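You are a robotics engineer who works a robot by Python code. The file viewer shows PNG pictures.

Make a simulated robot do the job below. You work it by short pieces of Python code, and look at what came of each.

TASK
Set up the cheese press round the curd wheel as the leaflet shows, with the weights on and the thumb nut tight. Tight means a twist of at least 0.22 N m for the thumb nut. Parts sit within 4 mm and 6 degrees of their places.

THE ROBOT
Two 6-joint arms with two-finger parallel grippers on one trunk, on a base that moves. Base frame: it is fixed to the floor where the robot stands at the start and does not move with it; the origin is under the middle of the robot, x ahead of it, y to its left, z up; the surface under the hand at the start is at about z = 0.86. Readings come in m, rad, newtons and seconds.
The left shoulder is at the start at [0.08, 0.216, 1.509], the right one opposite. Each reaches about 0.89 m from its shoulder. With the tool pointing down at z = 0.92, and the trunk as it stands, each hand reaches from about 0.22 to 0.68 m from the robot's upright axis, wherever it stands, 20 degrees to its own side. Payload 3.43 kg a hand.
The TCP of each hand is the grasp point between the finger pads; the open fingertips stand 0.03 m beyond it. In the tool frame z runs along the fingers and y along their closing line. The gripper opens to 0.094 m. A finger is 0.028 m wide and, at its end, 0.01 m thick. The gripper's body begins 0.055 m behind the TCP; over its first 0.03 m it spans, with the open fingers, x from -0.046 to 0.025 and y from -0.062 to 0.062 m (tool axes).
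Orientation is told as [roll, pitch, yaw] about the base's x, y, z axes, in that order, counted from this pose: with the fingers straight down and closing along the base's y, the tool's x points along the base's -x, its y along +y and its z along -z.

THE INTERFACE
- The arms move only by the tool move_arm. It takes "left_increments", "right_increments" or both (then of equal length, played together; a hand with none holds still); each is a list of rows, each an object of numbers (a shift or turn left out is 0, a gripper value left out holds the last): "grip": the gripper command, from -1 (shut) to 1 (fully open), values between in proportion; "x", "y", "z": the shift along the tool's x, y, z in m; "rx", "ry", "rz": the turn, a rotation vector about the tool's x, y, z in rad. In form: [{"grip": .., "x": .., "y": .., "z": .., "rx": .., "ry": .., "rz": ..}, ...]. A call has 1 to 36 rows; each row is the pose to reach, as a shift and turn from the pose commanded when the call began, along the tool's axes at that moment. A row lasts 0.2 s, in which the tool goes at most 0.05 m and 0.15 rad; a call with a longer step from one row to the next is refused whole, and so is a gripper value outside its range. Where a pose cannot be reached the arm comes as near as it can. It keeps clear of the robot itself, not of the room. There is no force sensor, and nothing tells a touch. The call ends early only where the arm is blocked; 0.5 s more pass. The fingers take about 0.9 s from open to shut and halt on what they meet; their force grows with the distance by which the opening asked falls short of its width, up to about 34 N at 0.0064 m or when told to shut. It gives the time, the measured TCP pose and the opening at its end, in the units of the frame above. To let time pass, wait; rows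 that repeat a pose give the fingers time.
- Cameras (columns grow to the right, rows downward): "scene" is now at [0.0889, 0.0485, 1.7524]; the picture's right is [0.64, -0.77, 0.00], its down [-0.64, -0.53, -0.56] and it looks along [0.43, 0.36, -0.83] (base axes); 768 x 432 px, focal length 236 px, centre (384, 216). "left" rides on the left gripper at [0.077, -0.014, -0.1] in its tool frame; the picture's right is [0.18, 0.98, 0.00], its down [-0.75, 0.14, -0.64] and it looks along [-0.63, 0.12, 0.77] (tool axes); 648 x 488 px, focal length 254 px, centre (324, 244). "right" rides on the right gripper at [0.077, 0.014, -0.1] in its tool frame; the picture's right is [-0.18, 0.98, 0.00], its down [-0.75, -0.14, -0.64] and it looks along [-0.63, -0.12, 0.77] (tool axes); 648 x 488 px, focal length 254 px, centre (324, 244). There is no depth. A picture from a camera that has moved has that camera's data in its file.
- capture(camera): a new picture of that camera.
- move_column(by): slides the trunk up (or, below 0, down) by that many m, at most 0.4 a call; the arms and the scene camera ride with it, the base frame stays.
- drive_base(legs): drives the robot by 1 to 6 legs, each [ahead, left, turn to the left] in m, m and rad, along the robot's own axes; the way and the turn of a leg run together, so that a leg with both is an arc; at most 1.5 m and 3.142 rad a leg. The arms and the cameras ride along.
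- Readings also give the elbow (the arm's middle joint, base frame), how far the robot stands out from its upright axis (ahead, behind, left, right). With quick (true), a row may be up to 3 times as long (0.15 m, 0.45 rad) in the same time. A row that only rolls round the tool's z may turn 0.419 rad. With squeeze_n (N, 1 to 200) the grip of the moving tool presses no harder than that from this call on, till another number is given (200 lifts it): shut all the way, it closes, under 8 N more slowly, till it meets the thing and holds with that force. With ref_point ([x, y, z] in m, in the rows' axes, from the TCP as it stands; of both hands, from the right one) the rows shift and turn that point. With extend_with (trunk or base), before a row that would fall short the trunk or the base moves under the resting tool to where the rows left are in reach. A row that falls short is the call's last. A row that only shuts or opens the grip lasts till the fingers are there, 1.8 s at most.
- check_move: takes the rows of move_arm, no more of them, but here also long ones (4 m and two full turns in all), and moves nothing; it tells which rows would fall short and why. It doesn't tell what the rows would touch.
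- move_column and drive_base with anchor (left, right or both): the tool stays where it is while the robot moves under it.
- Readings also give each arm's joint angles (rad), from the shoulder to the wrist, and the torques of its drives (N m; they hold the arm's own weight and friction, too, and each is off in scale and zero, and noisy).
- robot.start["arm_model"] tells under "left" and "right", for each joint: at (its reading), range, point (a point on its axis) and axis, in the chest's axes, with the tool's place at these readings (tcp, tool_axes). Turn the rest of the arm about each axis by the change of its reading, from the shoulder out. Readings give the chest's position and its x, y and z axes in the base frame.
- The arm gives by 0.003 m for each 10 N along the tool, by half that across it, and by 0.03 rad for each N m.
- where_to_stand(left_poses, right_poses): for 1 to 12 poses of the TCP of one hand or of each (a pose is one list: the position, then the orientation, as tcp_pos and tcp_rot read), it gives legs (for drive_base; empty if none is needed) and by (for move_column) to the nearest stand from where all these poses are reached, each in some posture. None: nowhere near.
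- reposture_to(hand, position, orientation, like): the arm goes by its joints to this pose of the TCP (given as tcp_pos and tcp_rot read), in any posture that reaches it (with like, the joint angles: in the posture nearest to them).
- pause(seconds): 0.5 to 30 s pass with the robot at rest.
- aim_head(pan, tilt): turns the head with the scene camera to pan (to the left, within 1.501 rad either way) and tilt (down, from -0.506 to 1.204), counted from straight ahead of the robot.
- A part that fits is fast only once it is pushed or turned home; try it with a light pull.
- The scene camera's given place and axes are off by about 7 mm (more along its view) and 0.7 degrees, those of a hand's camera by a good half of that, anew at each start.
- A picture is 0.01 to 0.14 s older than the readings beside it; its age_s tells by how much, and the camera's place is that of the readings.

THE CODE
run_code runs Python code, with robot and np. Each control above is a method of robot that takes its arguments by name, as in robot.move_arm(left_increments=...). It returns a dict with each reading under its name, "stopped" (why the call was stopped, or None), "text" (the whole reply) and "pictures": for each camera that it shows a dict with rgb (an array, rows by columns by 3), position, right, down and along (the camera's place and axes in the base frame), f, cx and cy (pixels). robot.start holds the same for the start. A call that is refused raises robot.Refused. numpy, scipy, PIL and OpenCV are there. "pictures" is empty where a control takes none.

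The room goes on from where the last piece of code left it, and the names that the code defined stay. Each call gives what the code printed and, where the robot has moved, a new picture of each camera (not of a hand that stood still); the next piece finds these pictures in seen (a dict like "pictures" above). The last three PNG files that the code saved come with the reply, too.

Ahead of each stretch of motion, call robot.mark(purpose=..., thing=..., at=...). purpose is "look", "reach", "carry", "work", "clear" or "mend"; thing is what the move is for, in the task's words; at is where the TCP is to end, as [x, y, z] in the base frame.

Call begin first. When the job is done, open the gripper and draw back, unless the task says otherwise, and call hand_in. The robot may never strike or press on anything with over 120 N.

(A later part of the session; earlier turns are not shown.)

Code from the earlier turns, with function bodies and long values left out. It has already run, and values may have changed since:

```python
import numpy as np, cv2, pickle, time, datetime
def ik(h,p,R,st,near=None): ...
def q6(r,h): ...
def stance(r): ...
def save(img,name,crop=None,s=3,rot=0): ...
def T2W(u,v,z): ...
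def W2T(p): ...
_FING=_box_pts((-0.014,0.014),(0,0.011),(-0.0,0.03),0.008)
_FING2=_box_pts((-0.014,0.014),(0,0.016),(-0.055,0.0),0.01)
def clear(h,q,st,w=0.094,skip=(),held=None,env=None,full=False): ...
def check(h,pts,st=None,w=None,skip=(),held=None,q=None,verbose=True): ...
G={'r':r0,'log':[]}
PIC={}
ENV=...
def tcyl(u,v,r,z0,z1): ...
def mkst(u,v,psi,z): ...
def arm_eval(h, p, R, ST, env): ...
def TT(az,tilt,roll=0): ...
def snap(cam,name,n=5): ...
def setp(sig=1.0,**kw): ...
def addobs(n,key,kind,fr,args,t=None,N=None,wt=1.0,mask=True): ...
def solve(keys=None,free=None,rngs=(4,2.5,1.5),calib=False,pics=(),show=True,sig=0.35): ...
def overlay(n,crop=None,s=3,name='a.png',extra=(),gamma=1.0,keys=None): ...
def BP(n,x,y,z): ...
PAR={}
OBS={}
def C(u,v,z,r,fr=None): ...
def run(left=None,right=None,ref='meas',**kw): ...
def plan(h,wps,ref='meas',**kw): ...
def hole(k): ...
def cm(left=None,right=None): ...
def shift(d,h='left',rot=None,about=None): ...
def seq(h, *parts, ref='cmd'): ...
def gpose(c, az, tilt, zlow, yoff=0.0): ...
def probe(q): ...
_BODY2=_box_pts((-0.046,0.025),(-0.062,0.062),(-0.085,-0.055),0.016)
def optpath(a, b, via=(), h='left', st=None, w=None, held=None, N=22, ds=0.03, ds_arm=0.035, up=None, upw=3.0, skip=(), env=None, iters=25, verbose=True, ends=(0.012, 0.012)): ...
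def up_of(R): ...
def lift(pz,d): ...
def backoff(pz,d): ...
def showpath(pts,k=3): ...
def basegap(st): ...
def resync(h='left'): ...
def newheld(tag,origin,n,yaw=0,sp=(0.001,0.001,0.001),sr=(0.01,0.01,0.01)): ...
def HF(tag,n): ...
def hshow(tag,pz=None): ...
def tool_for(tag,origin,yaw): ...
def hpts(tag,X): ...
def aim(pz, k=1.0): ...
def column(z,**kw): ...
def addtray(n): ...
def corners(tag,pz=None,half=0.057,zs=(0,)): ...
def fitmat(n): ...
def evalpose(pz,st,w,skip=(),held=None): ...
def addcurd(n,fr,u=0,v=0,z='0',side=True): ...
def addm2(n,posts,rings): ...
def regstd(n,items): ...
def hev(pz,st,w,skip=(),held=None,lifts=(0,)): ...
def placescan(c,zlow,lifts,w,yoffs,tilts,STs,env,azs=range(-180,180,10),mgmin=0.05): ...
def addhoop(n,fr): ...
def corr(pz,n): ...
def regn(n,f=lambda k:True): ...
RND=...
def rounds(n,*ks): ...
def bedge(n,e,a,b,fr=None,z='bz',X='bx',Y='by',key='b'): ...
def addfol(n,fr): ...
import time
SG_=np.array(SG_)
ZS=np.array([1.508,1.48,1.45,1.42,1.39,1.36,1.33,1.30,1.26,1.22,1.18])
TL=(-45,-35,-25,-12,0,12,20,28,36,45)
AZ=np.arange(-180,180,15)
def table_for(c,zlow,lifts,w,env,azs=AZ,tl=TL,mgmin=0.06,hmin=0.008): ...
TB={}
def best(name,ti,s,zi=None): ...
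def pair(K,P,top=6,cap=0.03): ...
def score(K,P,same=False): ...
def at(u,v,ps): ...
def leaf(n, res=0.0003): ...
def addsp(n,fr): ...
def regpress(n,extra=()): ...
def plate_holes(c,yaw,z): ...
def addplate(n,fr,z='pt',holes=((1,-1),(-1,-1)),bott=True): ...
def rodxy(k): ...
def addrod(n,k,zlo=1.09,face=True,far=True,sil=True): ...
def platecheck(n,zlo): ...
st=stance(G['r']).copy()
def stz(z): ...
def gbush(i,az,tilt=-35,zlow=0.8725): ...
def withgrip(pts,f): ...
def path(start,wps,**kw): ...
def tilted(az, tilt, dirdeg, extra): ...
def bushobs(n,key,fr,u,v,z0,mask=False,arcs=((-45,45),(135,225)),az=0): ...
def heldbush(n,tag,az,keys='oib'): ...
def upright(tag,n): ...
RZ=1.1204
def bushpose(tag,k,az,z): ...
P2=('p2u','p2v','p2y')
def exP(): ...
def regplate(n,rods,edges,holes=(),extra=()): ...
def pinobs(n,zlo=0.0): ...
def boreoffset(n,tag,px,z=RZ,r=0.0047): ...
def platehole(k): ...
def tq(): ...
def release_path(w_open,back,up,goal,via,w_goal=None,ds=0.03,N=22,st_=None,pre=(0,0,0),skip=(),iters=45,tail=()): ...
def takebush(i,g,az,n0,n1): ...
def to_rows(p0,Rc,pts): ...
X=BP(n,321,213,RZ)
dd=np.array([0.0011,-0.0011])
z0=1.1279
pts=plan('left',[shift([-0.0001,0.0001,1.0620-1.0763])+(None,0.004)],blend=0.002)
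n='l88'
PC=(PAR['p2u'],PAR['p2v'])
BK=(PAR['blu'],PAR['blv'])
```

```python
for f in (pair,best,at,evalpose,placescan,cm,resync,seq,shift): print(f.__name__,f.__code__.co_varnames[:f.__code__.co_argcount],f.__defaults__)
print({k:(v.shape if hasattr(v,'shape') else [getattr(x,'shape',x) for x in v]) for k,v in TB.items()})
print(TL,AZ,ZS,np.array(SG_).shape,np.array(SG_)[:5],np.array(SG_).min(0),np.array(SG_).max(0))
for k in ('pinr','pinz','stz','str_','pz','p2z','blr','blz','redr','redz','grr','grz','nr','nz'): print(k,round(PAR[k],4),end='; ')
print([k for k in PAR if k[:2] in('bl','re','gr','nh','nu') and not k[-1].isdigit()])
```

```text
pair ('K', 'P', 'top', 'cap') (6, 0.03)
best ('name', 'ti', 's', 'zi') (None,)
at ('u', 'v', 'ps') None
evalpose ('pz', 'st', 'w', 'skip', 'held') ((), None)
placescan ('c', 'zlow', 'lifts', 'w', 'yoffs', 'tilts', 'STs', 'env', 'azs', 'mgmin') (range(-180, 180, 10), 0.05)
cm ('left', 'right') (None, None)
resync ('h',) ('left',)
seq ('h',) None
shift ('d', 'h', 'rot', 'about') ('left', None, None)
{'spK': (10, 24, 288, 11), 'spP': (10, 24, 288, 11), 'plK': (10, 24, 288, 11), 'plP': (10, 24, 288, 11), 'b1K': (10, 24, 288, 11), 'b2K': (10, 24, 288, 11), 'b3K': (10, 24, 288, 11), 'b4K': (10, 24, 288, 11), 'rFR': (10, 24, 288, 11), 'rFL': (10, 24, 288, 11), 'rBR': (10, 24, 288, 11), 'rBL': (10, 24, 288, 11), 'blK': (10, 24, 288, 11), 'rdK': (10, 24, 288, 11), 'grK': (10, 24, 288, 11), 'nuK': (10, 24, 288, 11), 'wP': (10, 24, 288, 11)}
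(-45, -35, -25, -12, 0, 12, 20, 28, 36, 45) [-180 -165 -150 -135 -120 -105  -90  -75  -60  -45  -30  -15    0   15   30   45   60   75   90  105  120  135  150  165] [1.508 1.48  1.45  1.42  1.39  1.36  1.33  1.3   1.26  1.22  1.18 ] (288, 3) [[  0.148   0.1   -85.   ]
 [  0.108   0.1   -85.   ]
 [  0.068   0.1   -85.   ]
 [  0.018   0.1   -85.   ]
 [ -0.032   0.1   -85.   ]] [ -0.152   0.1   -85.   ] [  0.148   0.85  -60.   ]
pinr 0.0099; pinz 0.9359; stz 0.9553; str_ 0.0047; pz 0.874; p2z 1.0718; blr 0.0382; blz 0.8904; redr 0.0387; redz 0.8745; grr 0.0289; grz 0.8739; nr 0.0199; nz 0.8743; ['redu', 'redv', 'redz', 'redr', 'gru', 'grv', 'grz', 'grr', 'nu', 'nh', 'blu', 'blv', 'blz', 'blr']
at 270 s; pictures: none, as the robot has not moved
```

```python
def hand_clear(pz,w,env,fenv):
    p,R=pz; X=p+np.vstack([_BODY2,[[0,0,z] for z in np.linspace(-0.205,-0.125,5)],[[0.086,-0.014,-0.111],[0.07,-0.014,-0.125],[0.055,-0.014,-0.14]]])@R.T
    rad=np.array([0]*len(_BODY2)+[0.045]*5+[0.027,0.015,0.01])
    F=np.vstack([_FING,_FING2])+[0,w/2,0]; F=p+np.vstack([F,F*[1,-1,1]])@R.T
    return min(min(((fn(X)-rad).min(),k) for k,fn in env.items()),min((fn(F).min()+0.008,k+'/f') for k,fn in fenv.items()))
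def scan(c,zlow,w,ST,tilts,azs,env,fskip,lifts=(0,),mgmin=0.06,big=('table','leaflet','wall','prop','plate','pin','stud','rodBR','rodBL','rodFR','rodFL','stack','hoop')):
    fenv={k:v for k,v in env.items() if k not in fskip}; aenv=[env[k] for k in big if k in env]
    out=np.full((len(tilts),len(azs),len(ST)),-1.0)
    for i,t in enumerate(tilts):
        for j,az in enumerate(azs):
            pz=gpose(c,az,t,zlow); hc=hand_clear(pz,w,env,fenv)[0]
            if hc<0.005: continue
            cl=np.full(len(ST),hc)
            for l in lifts:
                ok=np.where(cl>0)[0]
                if len(ok)==0: break
                c_,mg=arm_eval('left',pz[0]+[0,0,l],pz[1],ST[ok],aenv); cl[ok]=np.where(mg>mgmin,np.minimum(cl[ok],c_),-1)
            out[i,j]=cl
    return out
US=[0.148,0.13,0.10,0.07,0.04,0.0,-0.04,-0.08,-0.12]; VS=np.arange(0.04,0.78,0.04); ZZ=np.array([1.507,1.48,1.45,1.42,1.39,1.36,1.33,1.30,1.26,1.22,1.18])
SS=np.array([(u,v,z) for u in US for v in VS for z in ZZ if basegap(mkst(u,v,np.radians(-85),1.5))>0.008]) if False else None
okuv=[(u,v) for u in US for v in VS if basegap(mkst(u,v,np.radians(-85),1.5))>0.008]
SS=np.array([(u,v,z) for u,v in okuv for z in ZZ]); STS=np.array([mkst(u,v,np.radians(-85),z) for u,v,z in SS]); print(len(SS),[round(v,2) for u,v in okuv if u==0.148])
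TL2=(-45,-40,-35,-28,-20,-10,0,10,20,28,35,45); AZ2=np.arange(-180,180,10)
E2={k:v for k,v in ENV.items() if k not in ('black','mat','curd','post0','post1','post2','post3','tripod','spacer')}
E2['stack']=tcyl(*PC,0.039,1.07,1.132)
RD=(PAR['redu'],PAR['redv']); GR=(PAR['gru'],PAR['grv']); NU=(PAR['nu'],PAR['nv'])
t0=time.time()
SC={}
SC['red']=scan(RD,0.8625,0.094,STS,TL2,AZ2,{k:v for k,v in E2.items() if k!='red'},('table',)); print(time.time()-t0)
SC['green']=scan(GR,0.8625,0.074,STS,TL2,AZ2,{k:v for k,v in E2.items() if k not in('red','green')},('table',))
SC['nut']=scan(NU,0.8625,0.056,STS,TL2,AZ2,{k:v for k,v in E2.items() if k not in('red','green','nut')},('table',)); print(time.time()-t0)
for k,A in SC.items():
    print(k)
    for i,t in enumerate(TL2):
        j,s=np.unravel_index(A[i].argmax(),A[i].shape)
        if A[i,j,s]>0: print('  tilt',t,'az',AZ2[j],'stance',SS[s],'room %.3f'%A[i,j,s],'n>15mm',(A[i]>0.015).sum())
```

```text
1793 [np.float64(0.04), np.float64(0.08), np.float64(0.12), np.float64(0.16), np.float64(0.2), np.float64(0.24), np.float64(0.28), np.float64(0.32), np.float64(0.68), np.float64(0.72), np.float64(0.76)]
3.1864185333251953
10.909568309783936
red
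  tilt -45 az 130 stance [0.148 0.68  1.18 ] room 0.031 n>15mm 66
  tilt -40 az 120 stance [0.148 0.68  1.18 ] room 0.027 n>15mm 35
  tilt -35 az -140 stance [0.148 0.04  1.507] room 0.035 n>15mm 16
  tilt -28 az -130 stance [0.148 0.04  1.48 ] room 0.030 n>15mm 10
  tilt -20 az -140 stance [0.148 0.04  1.48 ] room 0.029 n>15mm 14
  tilt -10 az -120 stance [0.148 0.04  1.42 ] room 0.019 n>15mm 2
  tilt 0 az -130 stance [0.148 0.24  1.39 ] room 0.000 n>15mm 0
  tilt 10 az 10 stance [0.148 0.28  1.45 ] room 0.017 n>15mm 4
  tilt 20 az 40 stance [0.148 0.04  1.48 ] room 0.024 n>15mm 14
  tilt 28 az 50 stance [0.148 0.04  1.48 ] room 0.027 n>15mm 10
  tilt 35 az -60 stance [0.13 0.6  1.18] room 0.024 n>15mm 15
  tilt 45 az -70 stance [0.148 0.68  1.18 ] room 0.024 n>15mm 67
green
  tilt -35 az -50 stance [0.148 0.16  1.507] room 0.007 n>15mm 0
  tilt -28 az 10 stance [0.13  0.24  1.507] room 0.016 n>15mm 4
  tilt -20 az 30 stance [0.13 0.36 1.48] room 0.014 n>15mm 0
  tilt -10 az -10 stance [0.13  0.32  1.507] room 0.004 n>15mm 0
  tilt 10 az 170 stance [0.13  0.32  1.507] room 0.004 n>15mm 0
  tilt 20 az -150 stance [0.13 0.36 1.48] room 0.014 n>15mm 0
  tilt 28 az -150 stance [0.148 0.32  1.507] room 0.019 n>15mm 4
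  tilt 35 az 130 stance [0.148 0.16  1.507] room 0.008 n>15mm 0
  tilt 45 az 140 stance [0.148 0.04  1.507] room 0.008 n>15mm 0
nut
  tilt -40 az -10 stance [0.148 0.24  1.507] room 0.005 n>15mm 0
  tilt -35 az -30 stance [0.148 0.32  1.48 ] room 0.007 n>15mm 0
  tilt -28 az -20 stance [0.13  0.32  1.507] room 0.016 n>15mm 1
  tilt -20 az 0 stance [0.07  0.32  1.507] room 0.012 n>15mm 0
  tilt -10 az 20 stance [0.07  0.4   1.507] room 0.005 n>15mm 0
  tilt 0 az -180 stance [0.13  0.48  1.507] room 0.001 n>15mm 0
  tilt 10 az -160 stance [0.07  0.4   1.507] room 0.005 n>15mm 0
  tilt 20 az -180 stance [0.07  0.32  1.507] room 0.012 n>15mm 0
  tilt 28 az 160 stance [0.13  0.32  1.507] room 0.017 n>15mm 1
at 270 s; pictures: none, as the robot has not moved
```

```python
st=stance(G['r']); st[3]=1.507
ZF=np.arange(1.10,1.36,0.02); STF=np.array([stz(z) for z in ZF])
TLr=(-50,-45,-42,-38,-35); AZr=np.arange(90,160,5)
A=scan(RD,0.8625,0.094,STF,TLr,AZr,{k:v for k,v in E2.items() if k!='red'},('table',))
for i,t in enumerate(TLr):
    print('tilt',t)
    for zi,z in enumerate(ZF):
        j=A[i,:,zi].argmax()
        if A[i,j,zi]>0.01: print('   z %.2f az %d room %.3f'%(z,AZr[j],A[i,j,zi]),end=';')
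    print()
print('black: pick / place')
for t in (-35,-32,-29):
  for az in (-135,-130,-125,-120,-115):
    g=gpose(BK,az,t,0.866); q,m=ik('left',*g,st); q2,m2=ik('left',*lift(g,0.035),st); print(t,az,round(m,2),round(m2,2),q.round(2),clear('left',q,st,0.094,skip=('black','table')))
  for az in (-225,-220,-215,-210,-180,-175):
    pz=gpose(PC,az,t,1.0778); q,m=ik('left',*pz,st); q2,m2=ik('left',*lift(pz,0.10),st)
    print('   ',t,az,round(m,2),round(m2,2),q2.round(2),clear('left',q,st,0.094,skip=(('fing','plate'),),full=True)[:2])
```

```text
tilt -50
   z 1.10 az 115 room 0.027;   z 1.12 az 120 room 0.028;   z 1.14 az 130 room 0.032;   z 1.16 az 130 room 0.032;   z 1.18 az 130 room 0.032;   z 1.20 az 130 room 0.032;   z 1.22 az 130 room 0.032;   z 1.24 az 130 room 0.030;   z 1.26 az 125 room 0.030;   z 1.28 az 125 room 0.025;   z 1.30 az 130 room 0.012;
tilt -45
   z 1.10 az 125 room 0.029;   z 1.12 az 130 room 0.030;   z 1.14 az 130 room 0.030;   z 1.16 az 130 room 0.030;   z 1.18 az 130 room 0.030;   z 1.20 az 130 room 0.030;   z 1.22 az 125 room 0.029;   z 1.24 az 120 room 0.028;   z 1.26 az 125 room 0.020;
tilt -42
   z 1.10 az 125 room 0.029;   z 1.12 az 125 room 0.029;   z 1.14 az 130 room 0.029;   z 1.16 az 125 room 0.029;   z 1.18 az 125 room 0.029;   z 1.20 az 120 room 0.027;   z 1.22 az 120 room 0.027;   z 1.24 az 120 room 0.025;
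tilt -38
   z 1.10 az 125 room 0.029;   z 1.12 az 125 room 0.029;   z 1.14 az 125 room 0.029;   z 1.16 az 125 room 0.028;   z 1.18 az 115 room 0.026;   z 1.20 az 120 room 0.022;   z 1.22 az 125 room 0.013;
tilt -35
   z 1.10 az 125 room 0.029;   z 1.12 az 125 room 0.029;   z 1.14 az 120 room 0.026;   z 1.16 az 120 room 0.021;   z 1.18 az 125 room 0.013;
black: pick / place
-35 -135 0.04 0.02 [ 0.05 -0.18  1.63 -0.49 -1.82 -0.94] (0.0615, 'fing', 'base')
-35 -130 0.06 0.04 [ 0.07 -0.16  1.6  -0.46 -1.85 -0.88] (0.0583, 'fing', 'base')
-35 -125 0.08 0.03 [ 0.1  -0.14  1.58 -0.44 -1.87 -0.83] (0.0539, 'body', 'base')
-35 -120 0.1 0.01 [ 0.12 -0.12  1.56 -0.41 -1.9  -0.77] (0.0477, 'body', 'base')
-35 -115 0.08 -0.02 [ 0.15 -0.1   1.54 -0.39 -1.92 -0.71] (0.0406, 'body', 'base')
    -35 -225 0.09 0.04 [ 0.44  0.27  2.14 -0.15 -1.81 -2.96] [(0.0226, 'body', 'stud'), (0.0239, 'body', 'rodFL')]
    -35 -220 0.19 0.12 [ 0.41  0.27  2.13 -0.22 -1.82 -2.88] [(0.0226, 'body', 'rodFL'), (0.0227, 'body', 'stud')]
    -35 -215 0.28 0.17 [ 0.39  0.28  2.11 -0.29 -1.83 -2.8 ] [(0.021, 'body', 'rodFL'), (0.0227, 'body', 'stud')]
    -35 -210 0.37 0.16 [ 0.36  0.3   2.09 -0.35 -1.85 -2.73] [(0.0186, 'body', 'rodFL'), (0.0227, 'body', 'stud')]
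    -35 -180 0.24 0.01 [ 0.26  0.41  1.9  -0.64 -2.   -2.28] [(0.0197, 'body', 'rodFL'), (0.022, 'body', 'rodFR')]
    -35 -175 0.21 -0.02 [ 0.26  0.44  1.86 -0.67 -2.03 -2.21] [(0.0143, 'body', 'rodFR'), (0.023, 'body', 'stud')]
-32 -135 0.02 -0.0 [ 0.07 -0.2   1.66 -0.45 -1.79 -0.96] (0.0616, 'fing', 'base')
-32 -130 0.04 0.02 [ 0.1  -0.18  1.64 -0.43 -1.82 -0.91] (0.0588, 'fing', 'base')
-32 -125 0.06 0.04 [ 0.12 -0.16  1.62 -0.41 -1.85 -0.85] (0.054, 'body', 'base')
-32 -120 0.08 0.03 [ 0.15 -0.14  1.61 -0.39 -1.87 -0.79] (0.0475, 'body', 'base')
-32 -115 0.1 0.01 [ 0.17 -0.12  1.59 -0.36 -1.89 -0.73] (0.0409, 'body', 'base')
    -32 -225 0.08 0.04 [ 0.45  0.3   2.12 -0.14 -1.87 -2.96] [(0.0206, 'body', 'stud'), (0.0282, 'body', 'rodFL')]
    -32 -220 0.18 0.12 [ 0.42  0.31  2.11 -0.2  -1.88 -2.89] [(0.0207, 'body', 'stud'), (0.0268, 'body', 'rodFL')]
    -32 -215 0.27 0.12 [ 0.4   0.31  2.09 -0.26 -1.89 -2.81] [(0.0207, 'body', 'stud'), (0.0247, 'body', 'rodFL')]
    -32 -210 0.36 0.1 [ 0.38  0.33  2.07 -0.32 -1.9  -2.73] [(0.0207, 'body', 'stud'), (0.0221, 'body', 'rodFL')]
    -32 -180 0.21 -0.03 [ 0.28  0.43  1.9  -0.59 -2.03 -2.28] [(0.0207, 'body', 'rodFL'), (0.0209, 'body', 'stud')]
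    -32 -175 0.18 -0.05 [ 0.28  0.45  1.86 -0.62 -2.06 -2.21] [(0.0162, 'body', 'rodFR'), (0.0209, 'body', 'stud')]
-29 -135 -0.0 -0.02 [ 0.1  -0.22  1.7  -0.42 -1.76 -0.99] (0.0618, 'fing', 'base')
-29 -130 0.02 0.0 [ 0.12 -0.2   1.68 -0.4  -1.79 -0.93] (0.0594, 'fing', 'base')
-29 -125 0.04 0.02 [ 0.15 -0.18  1.66 -0.38 -1.82 -0.87] (0.0545, 'body', 'base')
-29 -120 0.06 0.04 [ 0.17 -0.16  1.65 -0.36 -1.84 -0.81] (0.0477, 'body', 'base')
-29 -115 0.07 0.04 [ 0.19 -0.15  1.63 -0.34 -1.86 -0.74] (0.0416, 'body', 'base')
    -29 -225 0.07 0.04 [ 0.45  0.33  2.09 -0.13 -1.92 -2.97] [(0.0191, 'body', 'stud'), (0.0317, 'body', 'rodFL')]
    -29 -220 0.17 0.08 [ 0.43  0.34  2.08 -0.18 -1.93 -2.89] [(0.0191, 'body', 'stud'), (0.0303, 'body', 'rodFL')]
    -29 -215 0.26 0.07 [ 0.41  0.34  2.07 -0.24 -1.94 -2.81] [(0.0191, 'body', 'stud'), (0.0284, 'body', 'rodFL')]
    -29 -210 0.34 0.05 [ 0.39  0.35  2.05 -0.29 -1.95 -2.73] [(0.0191, 'body', 'stud'), (0.0259, 'body', 'rodFL')]
    -29 -180 0.18 -0.06 [ 0.31  0.45  1.89 -0.54 -2.07 -2.28] [(0.0192, 'body', 'stud'), (0.0224, 'body', 'rodFL')]
    -29 -175 0.16 -0.08 [ 0.3   0.47  1.86 -0.56 -2.09 -2.21] [(0.0188, 'body', 'rodFR'), (0.0193, 'body', 'stud')]
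at 270 s; pictures: none, as the robot has not moved
```

```python
tK,aK=-34,-124
gK=gpose(BK,aK,tK,0.865); print(ik('left',*gK,st))
for dt in (0,3,6):
  for bo in (0.03,0.045):
    h=backoff(gpose(BK,aK,tK+dt,0.865),bo); print(dt,bo,ik('left',*h,st))
hK=backoff(gpose(BK,aK,tK+5,0.865),0.04)
pts,mg,cl,q=release_path(0.044,0.04,0.016,hK,[(T2W(0.46,0.2,1.10),TT(-160,-28)),(T2W(0.44,0.32,1.0),TT(-135,-28))],w_goal=0.094,skip=(('fing','bushFR'),('fing','plate')),tail=[gK+(None,0.015)])
```

```text
(array([ 0.1092, -0.1413,  1.5896, -0.425 , -1.8673, -0.821 ]), np.float64(0.07870479255541954))
0 0.03 (array([ 0.0709, -0.1219,  1.6502, -0.4211, -1.956 , -0.8188]), np.float64(0.05110828404279388))
0 0.045 (array([ 0.0528, -0.1096,  1.6774, -0.4206, -1.9994, -0.8185]), np.float64(0.007706049270072235))
3 0.03 (array([ 0.0964, -0.1471,  1.6961, -0.3928, -1.9295, -0.8377]), np.float64(0.07290622035952612))
3 0.045 (array([ 0.0788, -0.1359,  1.726 , -0.3926, -1.9741, -0.8371]), np.float64(0.03300475740555875))
6 0.03 (array([ 0.124 , -0.1717,  1.7387, -0.3631, -1.9013, -0.858 ]), np.float64(0.04826289991539537))
6 0.045 (array([ 0.1071, -0.1618,  1.7711, -0.3631, -1.9469, -0.8571]), np.float64(0.058240753804470496))
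optpath it 6 cost 1.69 len 0.37
near start
left rows 5 joint margin (0.108, 4, array([ 0.01  ,  0.352 ,  1.724 , -0.5927, -1.8995, -1.9661])) max dq (0.11, 4) 
  clear [(0.0149, 'fing', 'rodFR', 0), (0.0224, 'fing', 'leaflet', 0), (0.0424, 'body', 'rodFR', 0), (0.0577, 'fing', 'spacer', 0), (0.0618, 'fing', 'pin', 0)]
rest
left rows 13 joint margin (0.066, 9, array([ 0.0987, -0.1542,  1.7522, -0.3711, -1.9378, -0.8583])) max dq (0.16, 2) 
  clear [(0.005, 'fing', 'table', 12), (0.0065, 'fing', 'black', 11), (0.0298, 'fing', 'rodFR', 0), (0.03, 'fing', 'plate', 2), (0.0331, 'fing', 'bushFR', 1)]
    [0.55  0.086 1.105] lean  35 toward  -10, cam side  -10
    [0.52  0.098 1.147] lean  34 toward   -9, cam side   -8
    [0.472 0.179 1.08 ] lean  29 toward    1, cam side   12
    [0.463 0.259 1.015] lean  25 toward   17, cam side   35
    [0.457 0.349 0.948] lean  25 toward   49, cam side   52
    [0.467 0.383 0.909] lean  32 toward   56, cam side   56
    [0.47  0.388 0.898] lean  34 toward   56, cam side   56
every row is in reach
at 270 s; pictures: scene
```

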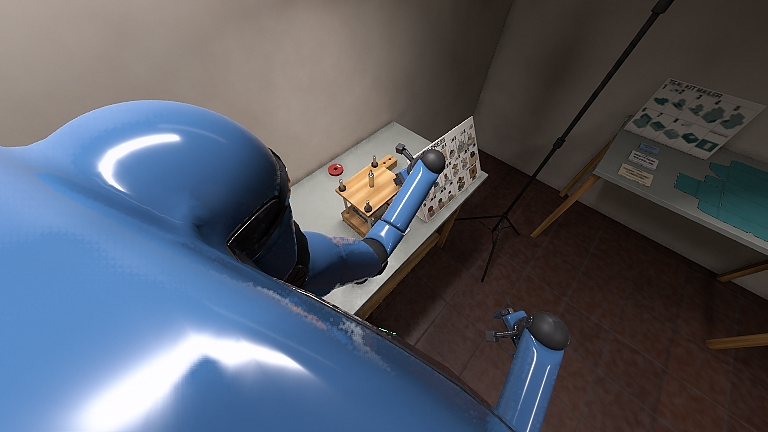

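```python
hK=backoff(gpose(BK,aK,tK+4,0.865),0.035)
pts,mg,cl,q=release_path(0.044,0.04,0.016,hK,[(T2W(0.46,0.2,1.10),TT(-160,-28)),(T2W(0.44,0.32,1.0),TT(-135,-28))],w_goal=0.094,skip=(('fing','bushFR'),('fing','plate')))
assert mg>0.055 and cl>0.006
robot.mark(purpose='reach',thing='black 1000 g weight',at=[float(x) for x in gK[0]])
run(left=pts)
n='l89'; snap('left',n); save(PIC[n],'a.png',None,2); print(q6(G['r'],'left'))
snap('scene','s12'); save(PIC['s12'],'c.png',(320,140,440,260),8)
```

```text
optpath it 5 cost 1.82 len 0.38
near start
left rows 6 joint margin (0.08, 5, array([-0.0161,  0.2817,  1.7591, -0.5745, -1.9275, -1.8076])) max dq (0.16, 5) 
  clear [(0.0149, 'fing', 'rodFR', 0), (0.0224, 'fing', 'leaflet', 0), (0.0424, 'body', 'rodFR', 0), (0.0567, 'fing', 'bushFL', 5), (0.0577, 'fing', 'spacer', 0)]
rest
left rows 10 joint margin (0.068, 9, array([ 0.0995, -0.1519,  1.7208, -0.3829, -1.935 , -0.8439])) max dq (0.16, 1) 
  clear [(0.0132, 'fing', 'black', 9), (0.0302, 'fing', 'plate', 0), (0.0322, 'fing', 'bushFR', 0), (0.0353, 'fing', 'table', 9), (0.0391, 'fing', 'rodFR', 0)]
    [0.55  0.086 1.105] lean  35 toward  -10, cam side  -10
    [0.521 0.097 1.147] lean  35 toward   -9, cam side   -8
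    [0.472 0.173 1.081] lean  29 toward    0, cam side   13
    [0.454 0.252 1.018] lean  24 toward   15, cam side   35
    [0.453 0.344 0.95 ] lean  25 toward   48, cam side   52
    [0.461 0.374 0.928] lean  30 toward   56, cam side   56
every row is in reach
left T [0.4633 0.3766 0.9282] vs aim mm [ 2.   2.2 -0.1] vs cmd [ 2.   2.2 -0.1] rot mrad [-1.7 -5.1 -5.8] w 0.0936 chest z 1.5071 t 273.8
[ 0.099 -0.159  1.723 -0.387 -1.929 -0.846]
at 274 s; pictures: scene, left, a.png, c.png
```

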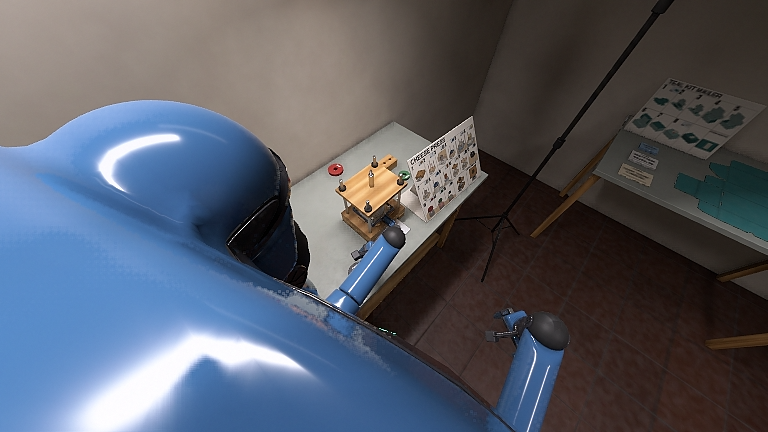

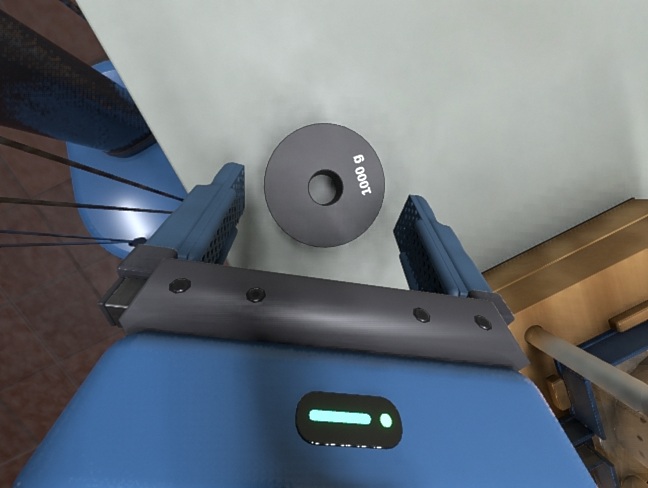

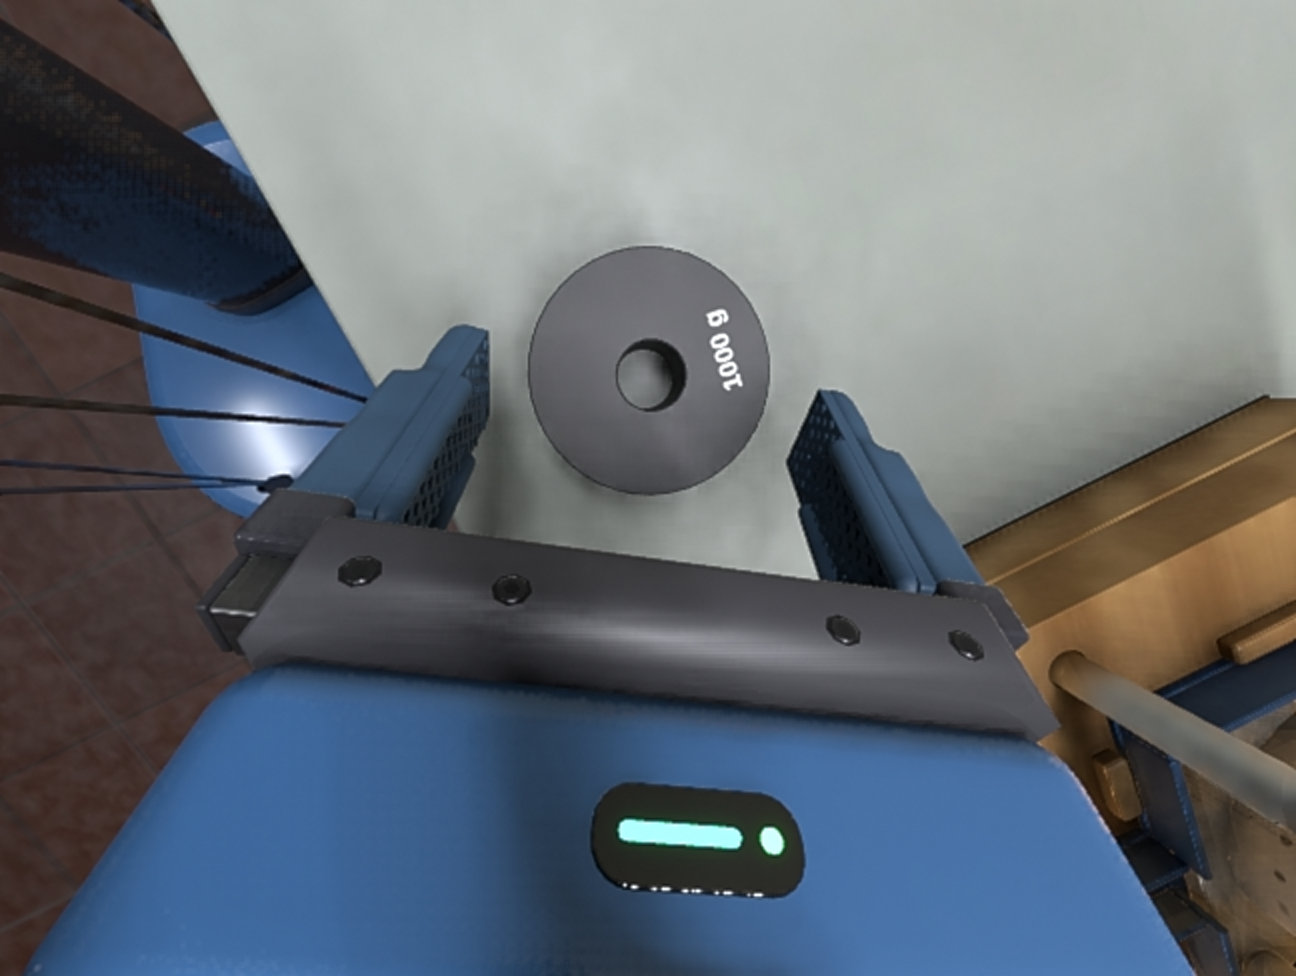

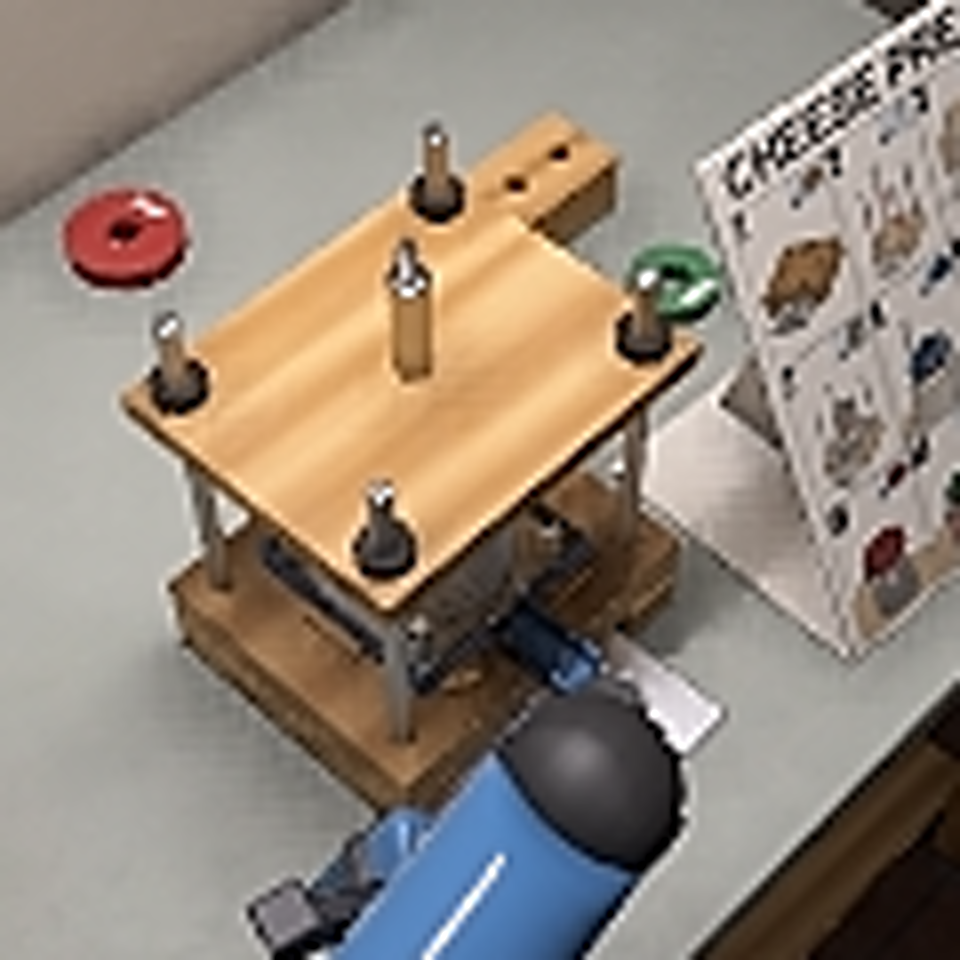

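```python
rounds(n,'bl'); bedge(n,'L',-0.04,0.08); addrod(n,'FL',0.92,face=False)
for i in range(6): setp(**{n+'_%d'%i:(0.,0.001 if i<3 else 0.002)})
regn(n)
setp(whr=(0.0105,0.001),blu=(PAR['blu'],0.001),blv=(PAR['blv'],0.001),blr=(PAR['blr'],0.0005),blz=(PAR['blz'],0.0005))
addobs(n,'blh','circ',None,('blu','blv','blz','whr'),N=30); addobs(n,'blb','arc',None,('blu','blv','tz+0.0003','whr'),(110,250),N=14)
solve(lambda k:k[0]==n or k[1]=='bl',free=['blu','blv','blr','blz','whr'],pics=[n],rngs=(2,1.2,0.8))
overlay(n,(250,110,400,260),6,'a.png',gamma=0.7)
BK=(PAR['blu'],PAR['blv']); gK=gpose(BK,aK,tK,0.865); print(W2T(gK[0]),W2T(corr(gK,n)[0]-G['cmd']['left'][0]))
```

```text
registered l89 74 edges, med 0.27 [-0.3, -0.4, -1.5, -0.8, -0.5, -0.5] bad ['bl', 'RFLs1']
edges 315 median |res| px 0.21 bad: []
blr=0.0387(0.0)  blu=0.4761(0.1)  blv=0.3962(0.1)  blz=0.8904(0.1)  whr=0.0109(0.1)
[0.4707 0.3881 0.8977] [ 0.008   0.0111 -0.0293]
at 274 s; pictures: a.png
```

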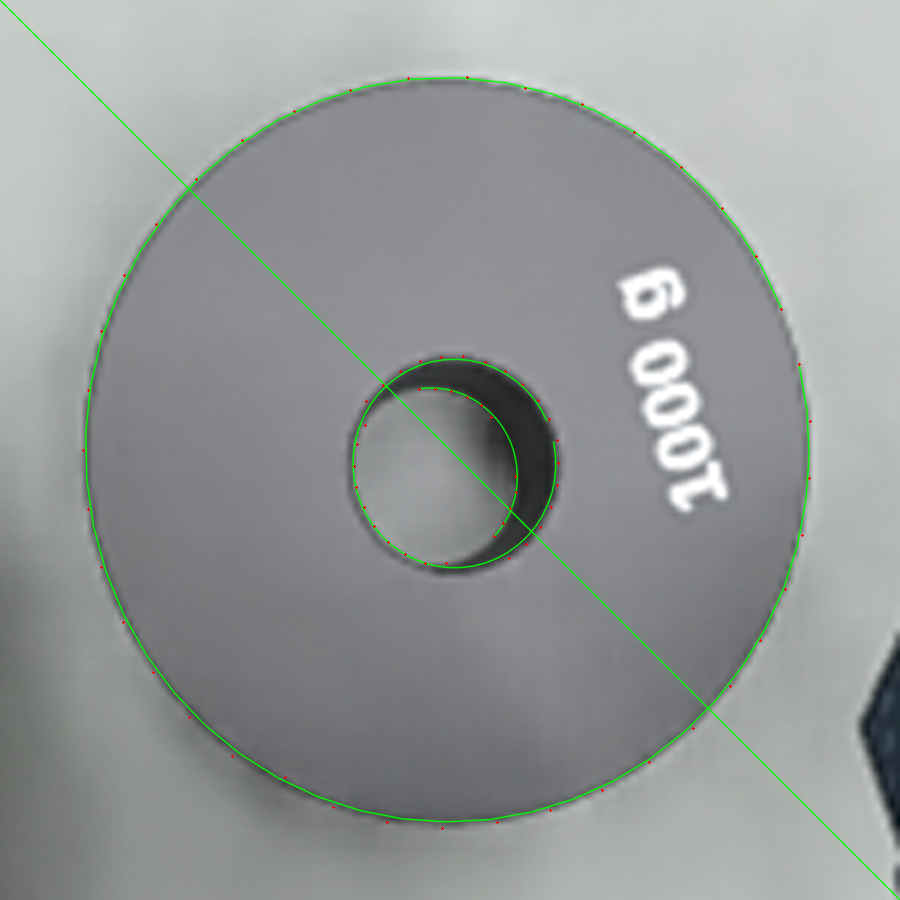

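```python
def heldw(n,tag,r,H,keys='oib',arcs=((-55,55),(125,235)),hr='whr'):
    fr=HF(tag,n)
    if 'o' in keys:
        for j,(a,b) in enumerate(arcs): addobs(n,'w_o%d'%j,'circ',fr,(0,0,H,r),(a,b),N=24,mask=True)
    if 'i' in keys: addobs(n,'w_i','circ',fr,(0,0,H,hr),N=30,mask=False)
    if 'b' in keys: addobs(n,'w_b','arc',fr,(0,0,0.0003,hr),(115,245),N=14,mask=False)
def fitw(n,tag,free='xyzab',rngs=(2.5,1.2,0.8),show=True):
    solve(lambda k:k[0]==n and k[1][:2]=='w_',free=[tag+k for k in free],rngs=rngs,show=show); hshow(tag,n)
t=corr(gK,n)
pts=seq('left',('m',[t+(None,0.009)],{}),('g',-1.0)); check('left',pts[:-1],skip=('table',)); cm(pts)
r=run(left=pts)
n0=n; n='l90'; snap('left',n)
for j in range(6): setp(**{n+'_%d'%j:(PAR[n0+'_%d'%j]*0.5,0.0005 if j<3 else 0.001)})
HK=PAR['blz']-PAR['tz']
newheld('K',BK+(PAR['tz'],),n,np.radians(aK),sp=(0.001,0.001,0.001),sr=(0.01,0.01,0))
heldw(n,'K','blr',HK); fitw(n,'K'); overlay(n,(230,110,420,300),5,'a.png',gamma=0.7); print(q6(G['r'],'left'))
```

```text
left rows 4 joint margin (0.072, 0, array([ 0.1018, -0.1482,  1.6883, -0.3916, -1.9206, -0.8378])) max dq (0.03, 3) 
  clear [(0.006, 'fing', 'black', 3), (0.0479, 'body', 'black', 3), (0.0517, 'body', 'base', 3), (0.0539, 'fing', 'base', 3), (0.0753, 'body', 'rodFL', 3)]
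every row is in reach
left T [0.4696 0.3875 0.8991] vs aim mm [0.2 2.1 0.1] vs cmd [0.2 2.1 0.1] rot mrad [-2.7 -2.1 -3.8] w 0.0777 chest z 1.5071 t 276.1
edges 64 median |res| px 0.24 bad: []
Ka=-0.0138(4.9)  Kb=-0.0094(4.7)  Kx=-0.0127(0.1)  Ky=0.0001(0.1)  Kz=0.0375(0.2)
K origin [0.475  0.3963 0.8603] axis lean (u,v) mrad [16.7  0.1] yaw -2.1641
[ 0.11  -0.138  1.59  -0.419 -1.871 -0.822]
at 276 s; pictures: scene, left, a.png
```

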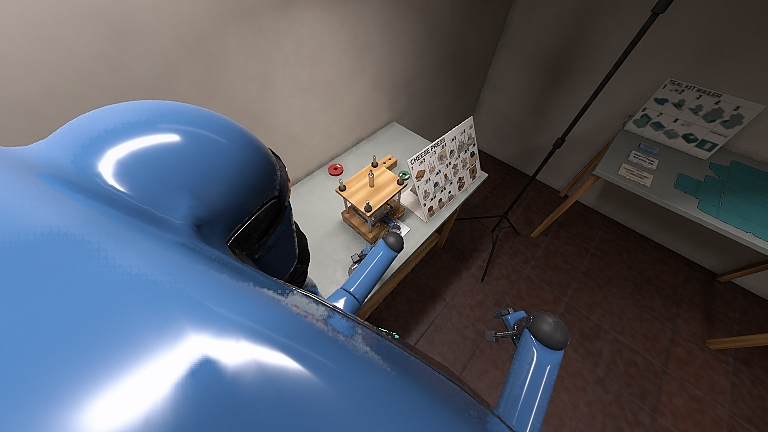

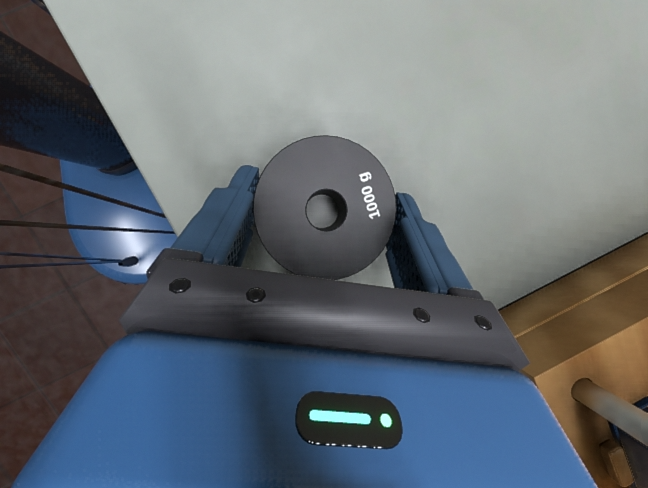

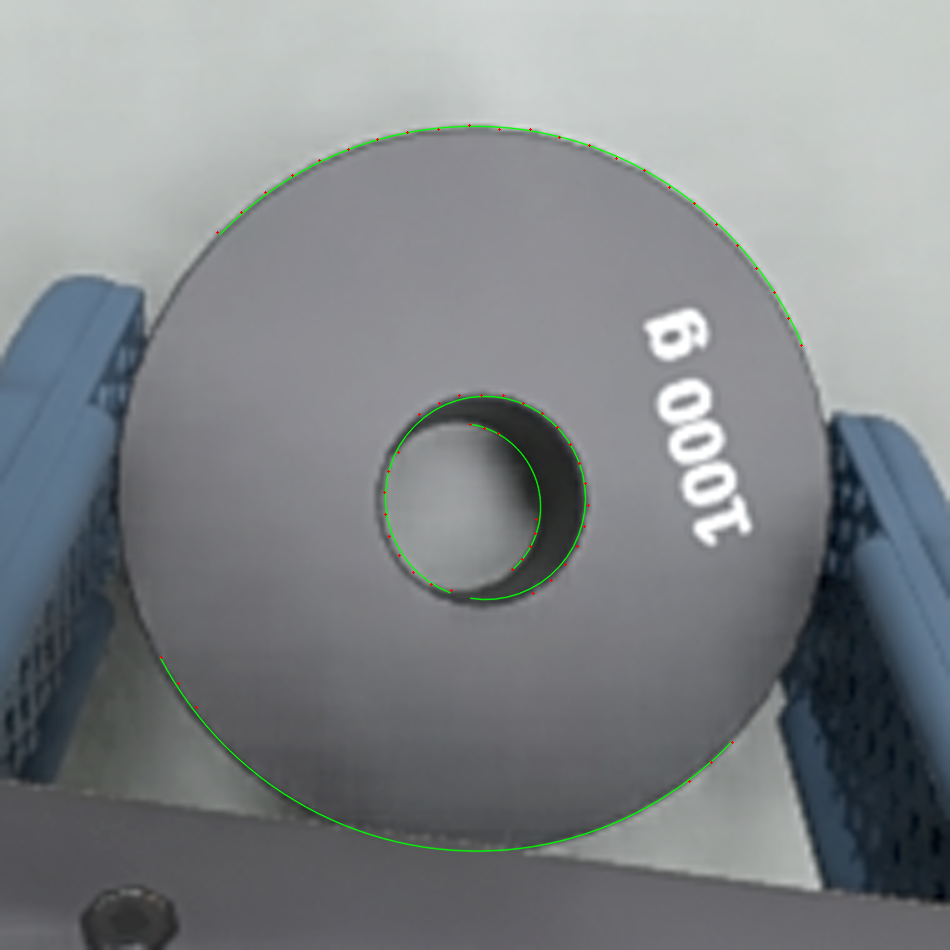

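```python
setp(Ka=(0.,0.002),Kb=(0.,0.002)); OBS[n,'w_i']['wt']=0.2; fitw(n,'K',rngs=(1.2,0.8))
ENV.pop('black',None)
def disc_local(r,H): 
    th=np.linspace(0,2*np.pi,20,endpoint=False)
    return np.array([(rr*np.cos(t),rr*np.sin(t),z) for t in th for rr,z in ((r,0),(r,H),(r*0.62,0))]+[(0.012*np.cos(t),0.012*np.sin(t),0) for t in th[::3]])
held=hpts('K',disc_local(0.039,HK)); STZ=PAR['p2z']+PAR['stz']-PAR['pz']; PNZ=PAR['p2z']+PAR['pinz']-PAR['pz']; print(STZ,PNZ)
azW=-216; b=tool_for('K',PC+(PAR['p2z'],),np.radians(azW)); bT=tool_for('K',PC+(STZ+0.008+0.004,),np.radians(azW))
a1=lift(G['cmd']['left'],0.02)
wp=optpath(a1,lift(bT,0.018),via=[(T2W(0.45,0.29,1.03),TT(-160,-30)),(T2W(0.50,0.22,1.20),TT(-200,-32))],held=held,w=0.078,up=up_of(b[1]),upw=2,ds=0.032)
pts=plan('left',[a1+(None,0.015)]+wp+[bT+(None,0.01)],blend=0.015,vmax=0.036,wmax=0.12,acc=0.009)
mg,cl,dq,q=check('left',pts,held=held,w=0.078,skip=('table',)); cm(pts); showpath(pts,2)
print([round(np.degrees(np.arccos((R@up_of(b[1]))[2])),1) for p,R,g in pts])
```

```text
edges 65 median |res| px 0.24 bad: [(('l90', 'w_i'), 27, 0.9)]
Ka=-0.0004(1.9)  Kb=0.0001(1.9)  Kx=-0.0123(0.1)  Ky=-0.0001(0.1)  Kz=0.0368(0.2)
K origin [0.4748 0.3963 0.861 ] axis lean (u,v) mrad [ 0.3 -0.3] yaw -2.1642
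1.152982555683832 1.1336211171380182
optpath it 3 cost 3.42 len 0.46
left rows 21 joint margin (0.075, 1, array([ 0.0995, -0.1422,  1.6711, -0.4383, -1.9325, -0.8713])) max dq (0.16, 13) 
  clear [(0.0127, 'held', 'stud', 20), (0.0308, 'held', 'rodFL', 13), (0.031, 'held', 'pin', 20), (0.0314, 'held', 'plate', 10), (0.0324, 'fing', 'rodFL', 13)]
every row is in reach
    [0.469 0.385 0.91 ] lean  34 toward   57, cam side   56
    [0.47  0.371 0.932] lean  34 toward   50, cam side   50
    [0.468 0.342 0.961] lean  33 toward   36, cam side   38
    [0.464 0.312 0.998] lean  33 toward   22, cam side   24
    [0.459 0.284 1.039] lean  31 toward    8, cam side   11
    [0.456 0.26  1.084] lean  29 toward   -8, cam side   -2
    [0.468 0.233 1.14 ] lean  32 toward  -22, cam side  -14
    [0.511 0.207 1.19 ] lean  35 toward  -29, cam side  -25
    [0.572 0.19  1.217] lean  36 toward  -32, cam side  -32
    [0.613 0.179 1.219] lean  34 toward  -35, cam side  -36
    [0.617 0.178 1.202] lean  34 toward  -36, cam side  -36
    [0.617 0.178 1.202] lean  34 toward  -36, cam side  -36
[np.float64(0.3), np.float64(0.0), np.float64(0.5), np.float64(0.9), np.float64(1.1), np.float64(1.2), np.float64(1.4), np.float64(1.9), np.float64(3.1), np.float64(4.5), np.float64(5.5), np.float64(5.5), np.float64(4.4), np.float64(3.2), np.float64(2.3), np.float64(1.8), np.float64(1.8), np.float64(1.0), np.float64(0.2), np.float64(0.0), np.float64(0.0)]
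at 276 s; pictures: scene
```

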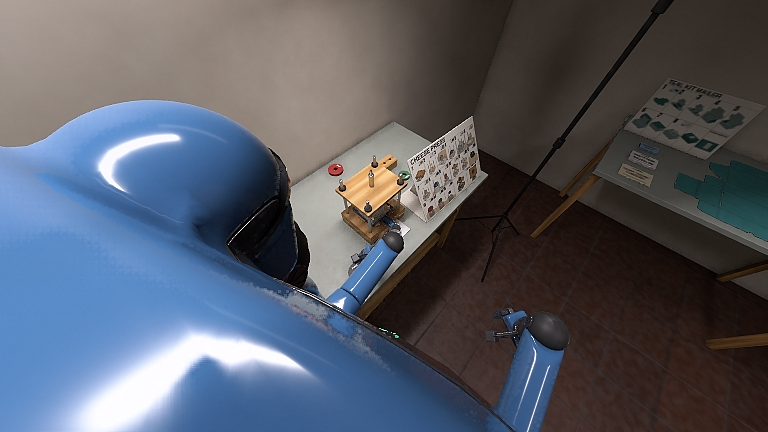

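```python
robot.mark(purpose='carry',thing='black 1000 g weight',at=[float(x) for x in b[0]])
run(left=pts); tq()
n='l91'; snap('left',n); save(PIC[n],'a.png',None,2); save(PIC[n],'b.png',(280,165,370,255),8)
```

```text
left T [0.6187 0.1788 1.2038] vs aim mm [1.5 1.  1.3] vs cmd [1.5 1.  1.3] rot mrad [1.1 3.9 2.7] w 0.0777 chest z 1.5073 t 281.3
torques [-0.74, 16.23, 0.11, 8.14, -0.42, 1.18, 0.0] before [-0.44, 5.18, 0.32, 6.23, -0.49, 0.04, 0.06]
at 281 s; pictures: scene, left, a.png, b.png
```

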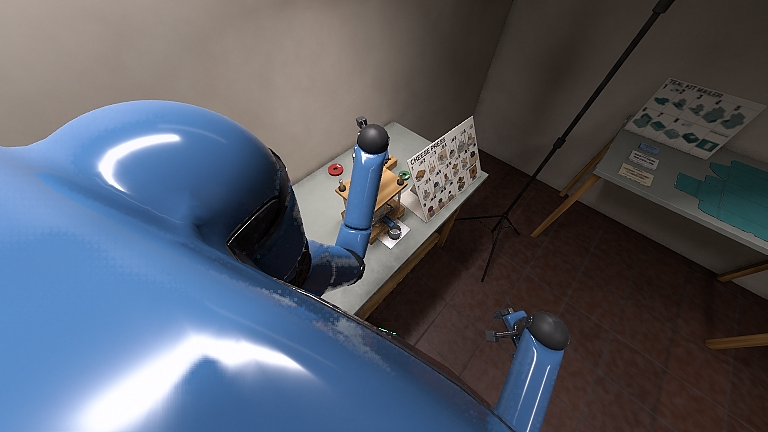

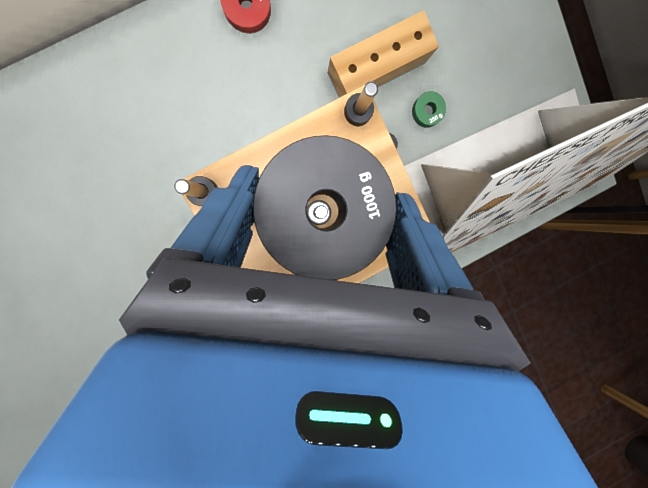

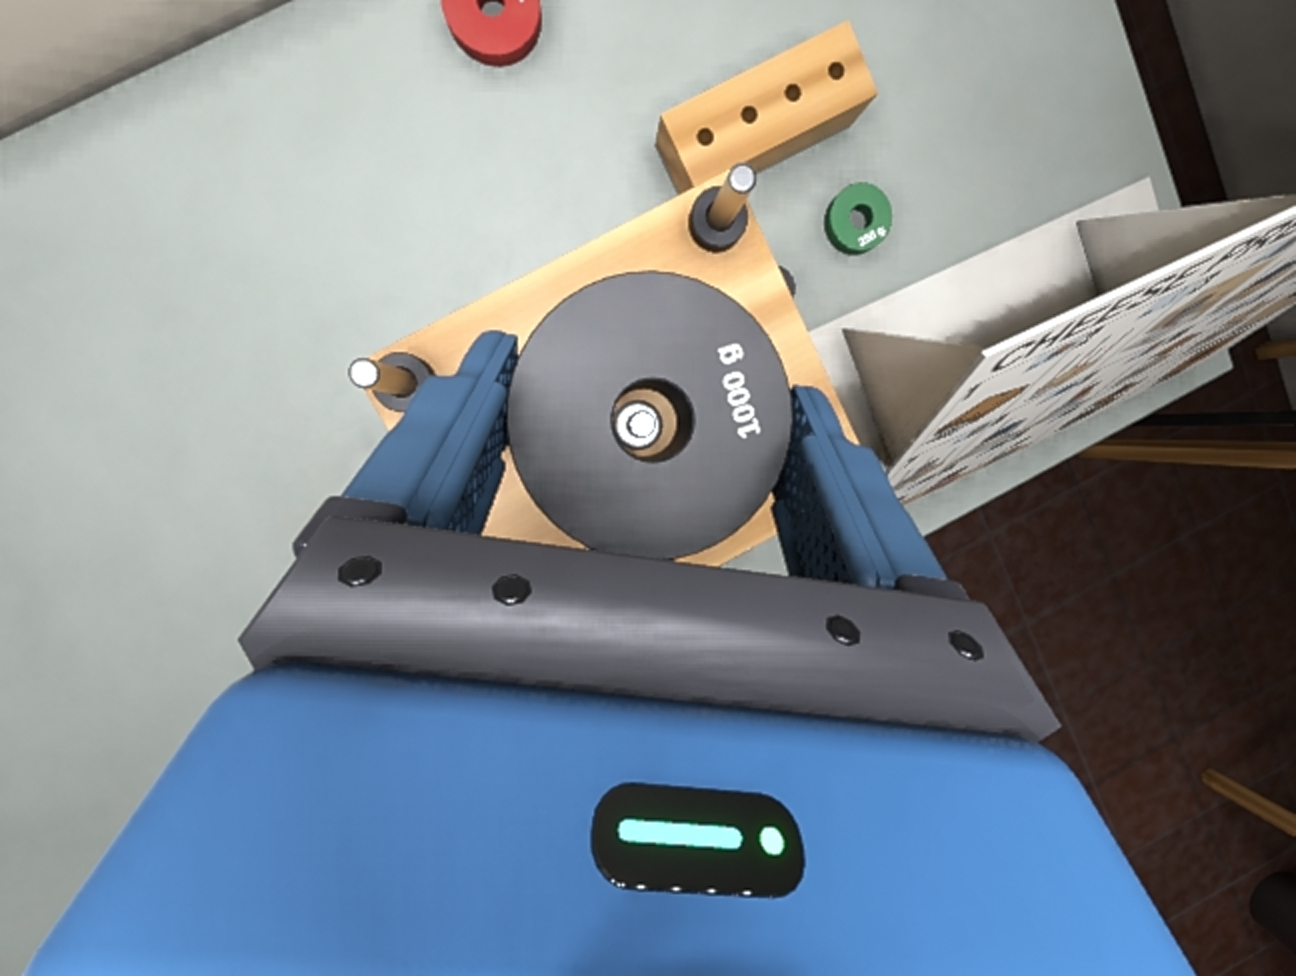

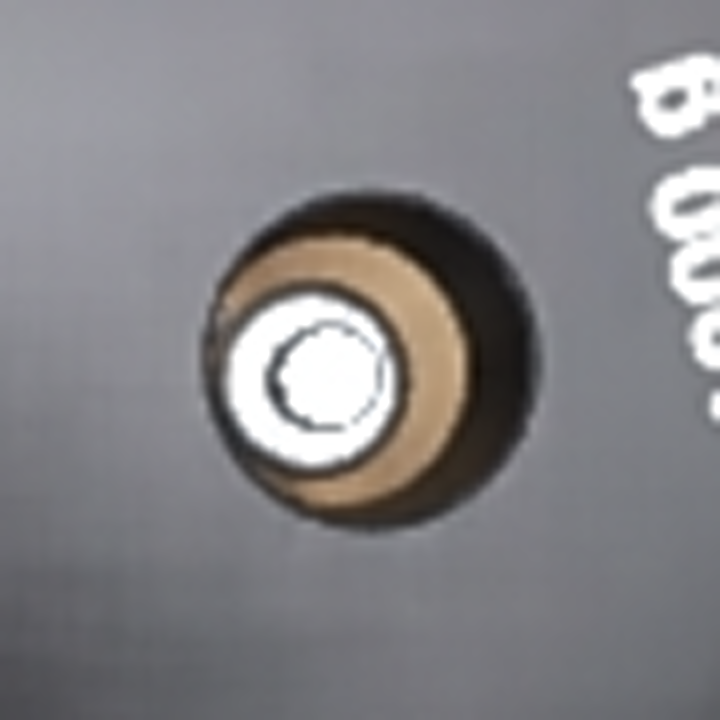

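```python
regplate(n,['BR','BL'],[('B',-0.07,0.075),('R',-0.03,0.055)],extra=['gr'])
addobs(n,'red','arc',None,RND['red'],(-70,70))
for i in range(6): setp(**{n+'_%d'%i:(0.,0.003 if i<3 else 0.01)})
addobs(n,'Pt','circ',P2,(0,0,'p2z+pinz-pz','pinr-0.0012'),N=24,mask=False)
solve(lambda k:k[0]==n and k[1]!='Pt',free=[],pics=[n],rngs=(6,4,2.5,1.5),show=False); regn(n,lambda k:k!='Pt')
heldw(n,'K','blr',HK); OBS[n,'w_i']['wt']=0.3; setp(Ka=(0.,0.004),Kb=(0.,0.004)); fitw(n,'K',rngs=(1.5,0.8))
del OBS[n,'Pt']
d,o=boreoffset(n,'K',(319.1,212.4),z=PNZ,r=0.0087); print(PC)
overlay(n,(280,165,370,255),8,'a.png',gamma=0.8); overlay(n,(160,0,480,300),3,'b.png')
```

```text
registered l91 170 edges, med 0.45 [-2.3, -1.1, 1.1, 7.7, -13.8, -6.8] bad ['PB']
edges 68 median |res| px 0.16 bad: [(('l91', 'w_i'), 24, 0.8)]
Ka=0.0003(3.3)  Kb=0.0002(3.3)  Kx=-0.0125(0.1)  Ky=0.0001(0.1)  Kz=0.0373(0.2)
K origin [0.6249 0.1727 1.1671] axis lean (u,v) mrad [-10.6  -2.5] yaw 2.5092
target at 0.6249 0.1723 r 0.0082; held origin [0.6249 0.1727 1.1671] to go mm [-0.0019 -0.3989] (click only [ 0.0803 -0.581 ] )
(np.float64(0.6256020194884788), np.float64(0.1718786585862763))
at 281 s; pictures: a.png, b.png
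```

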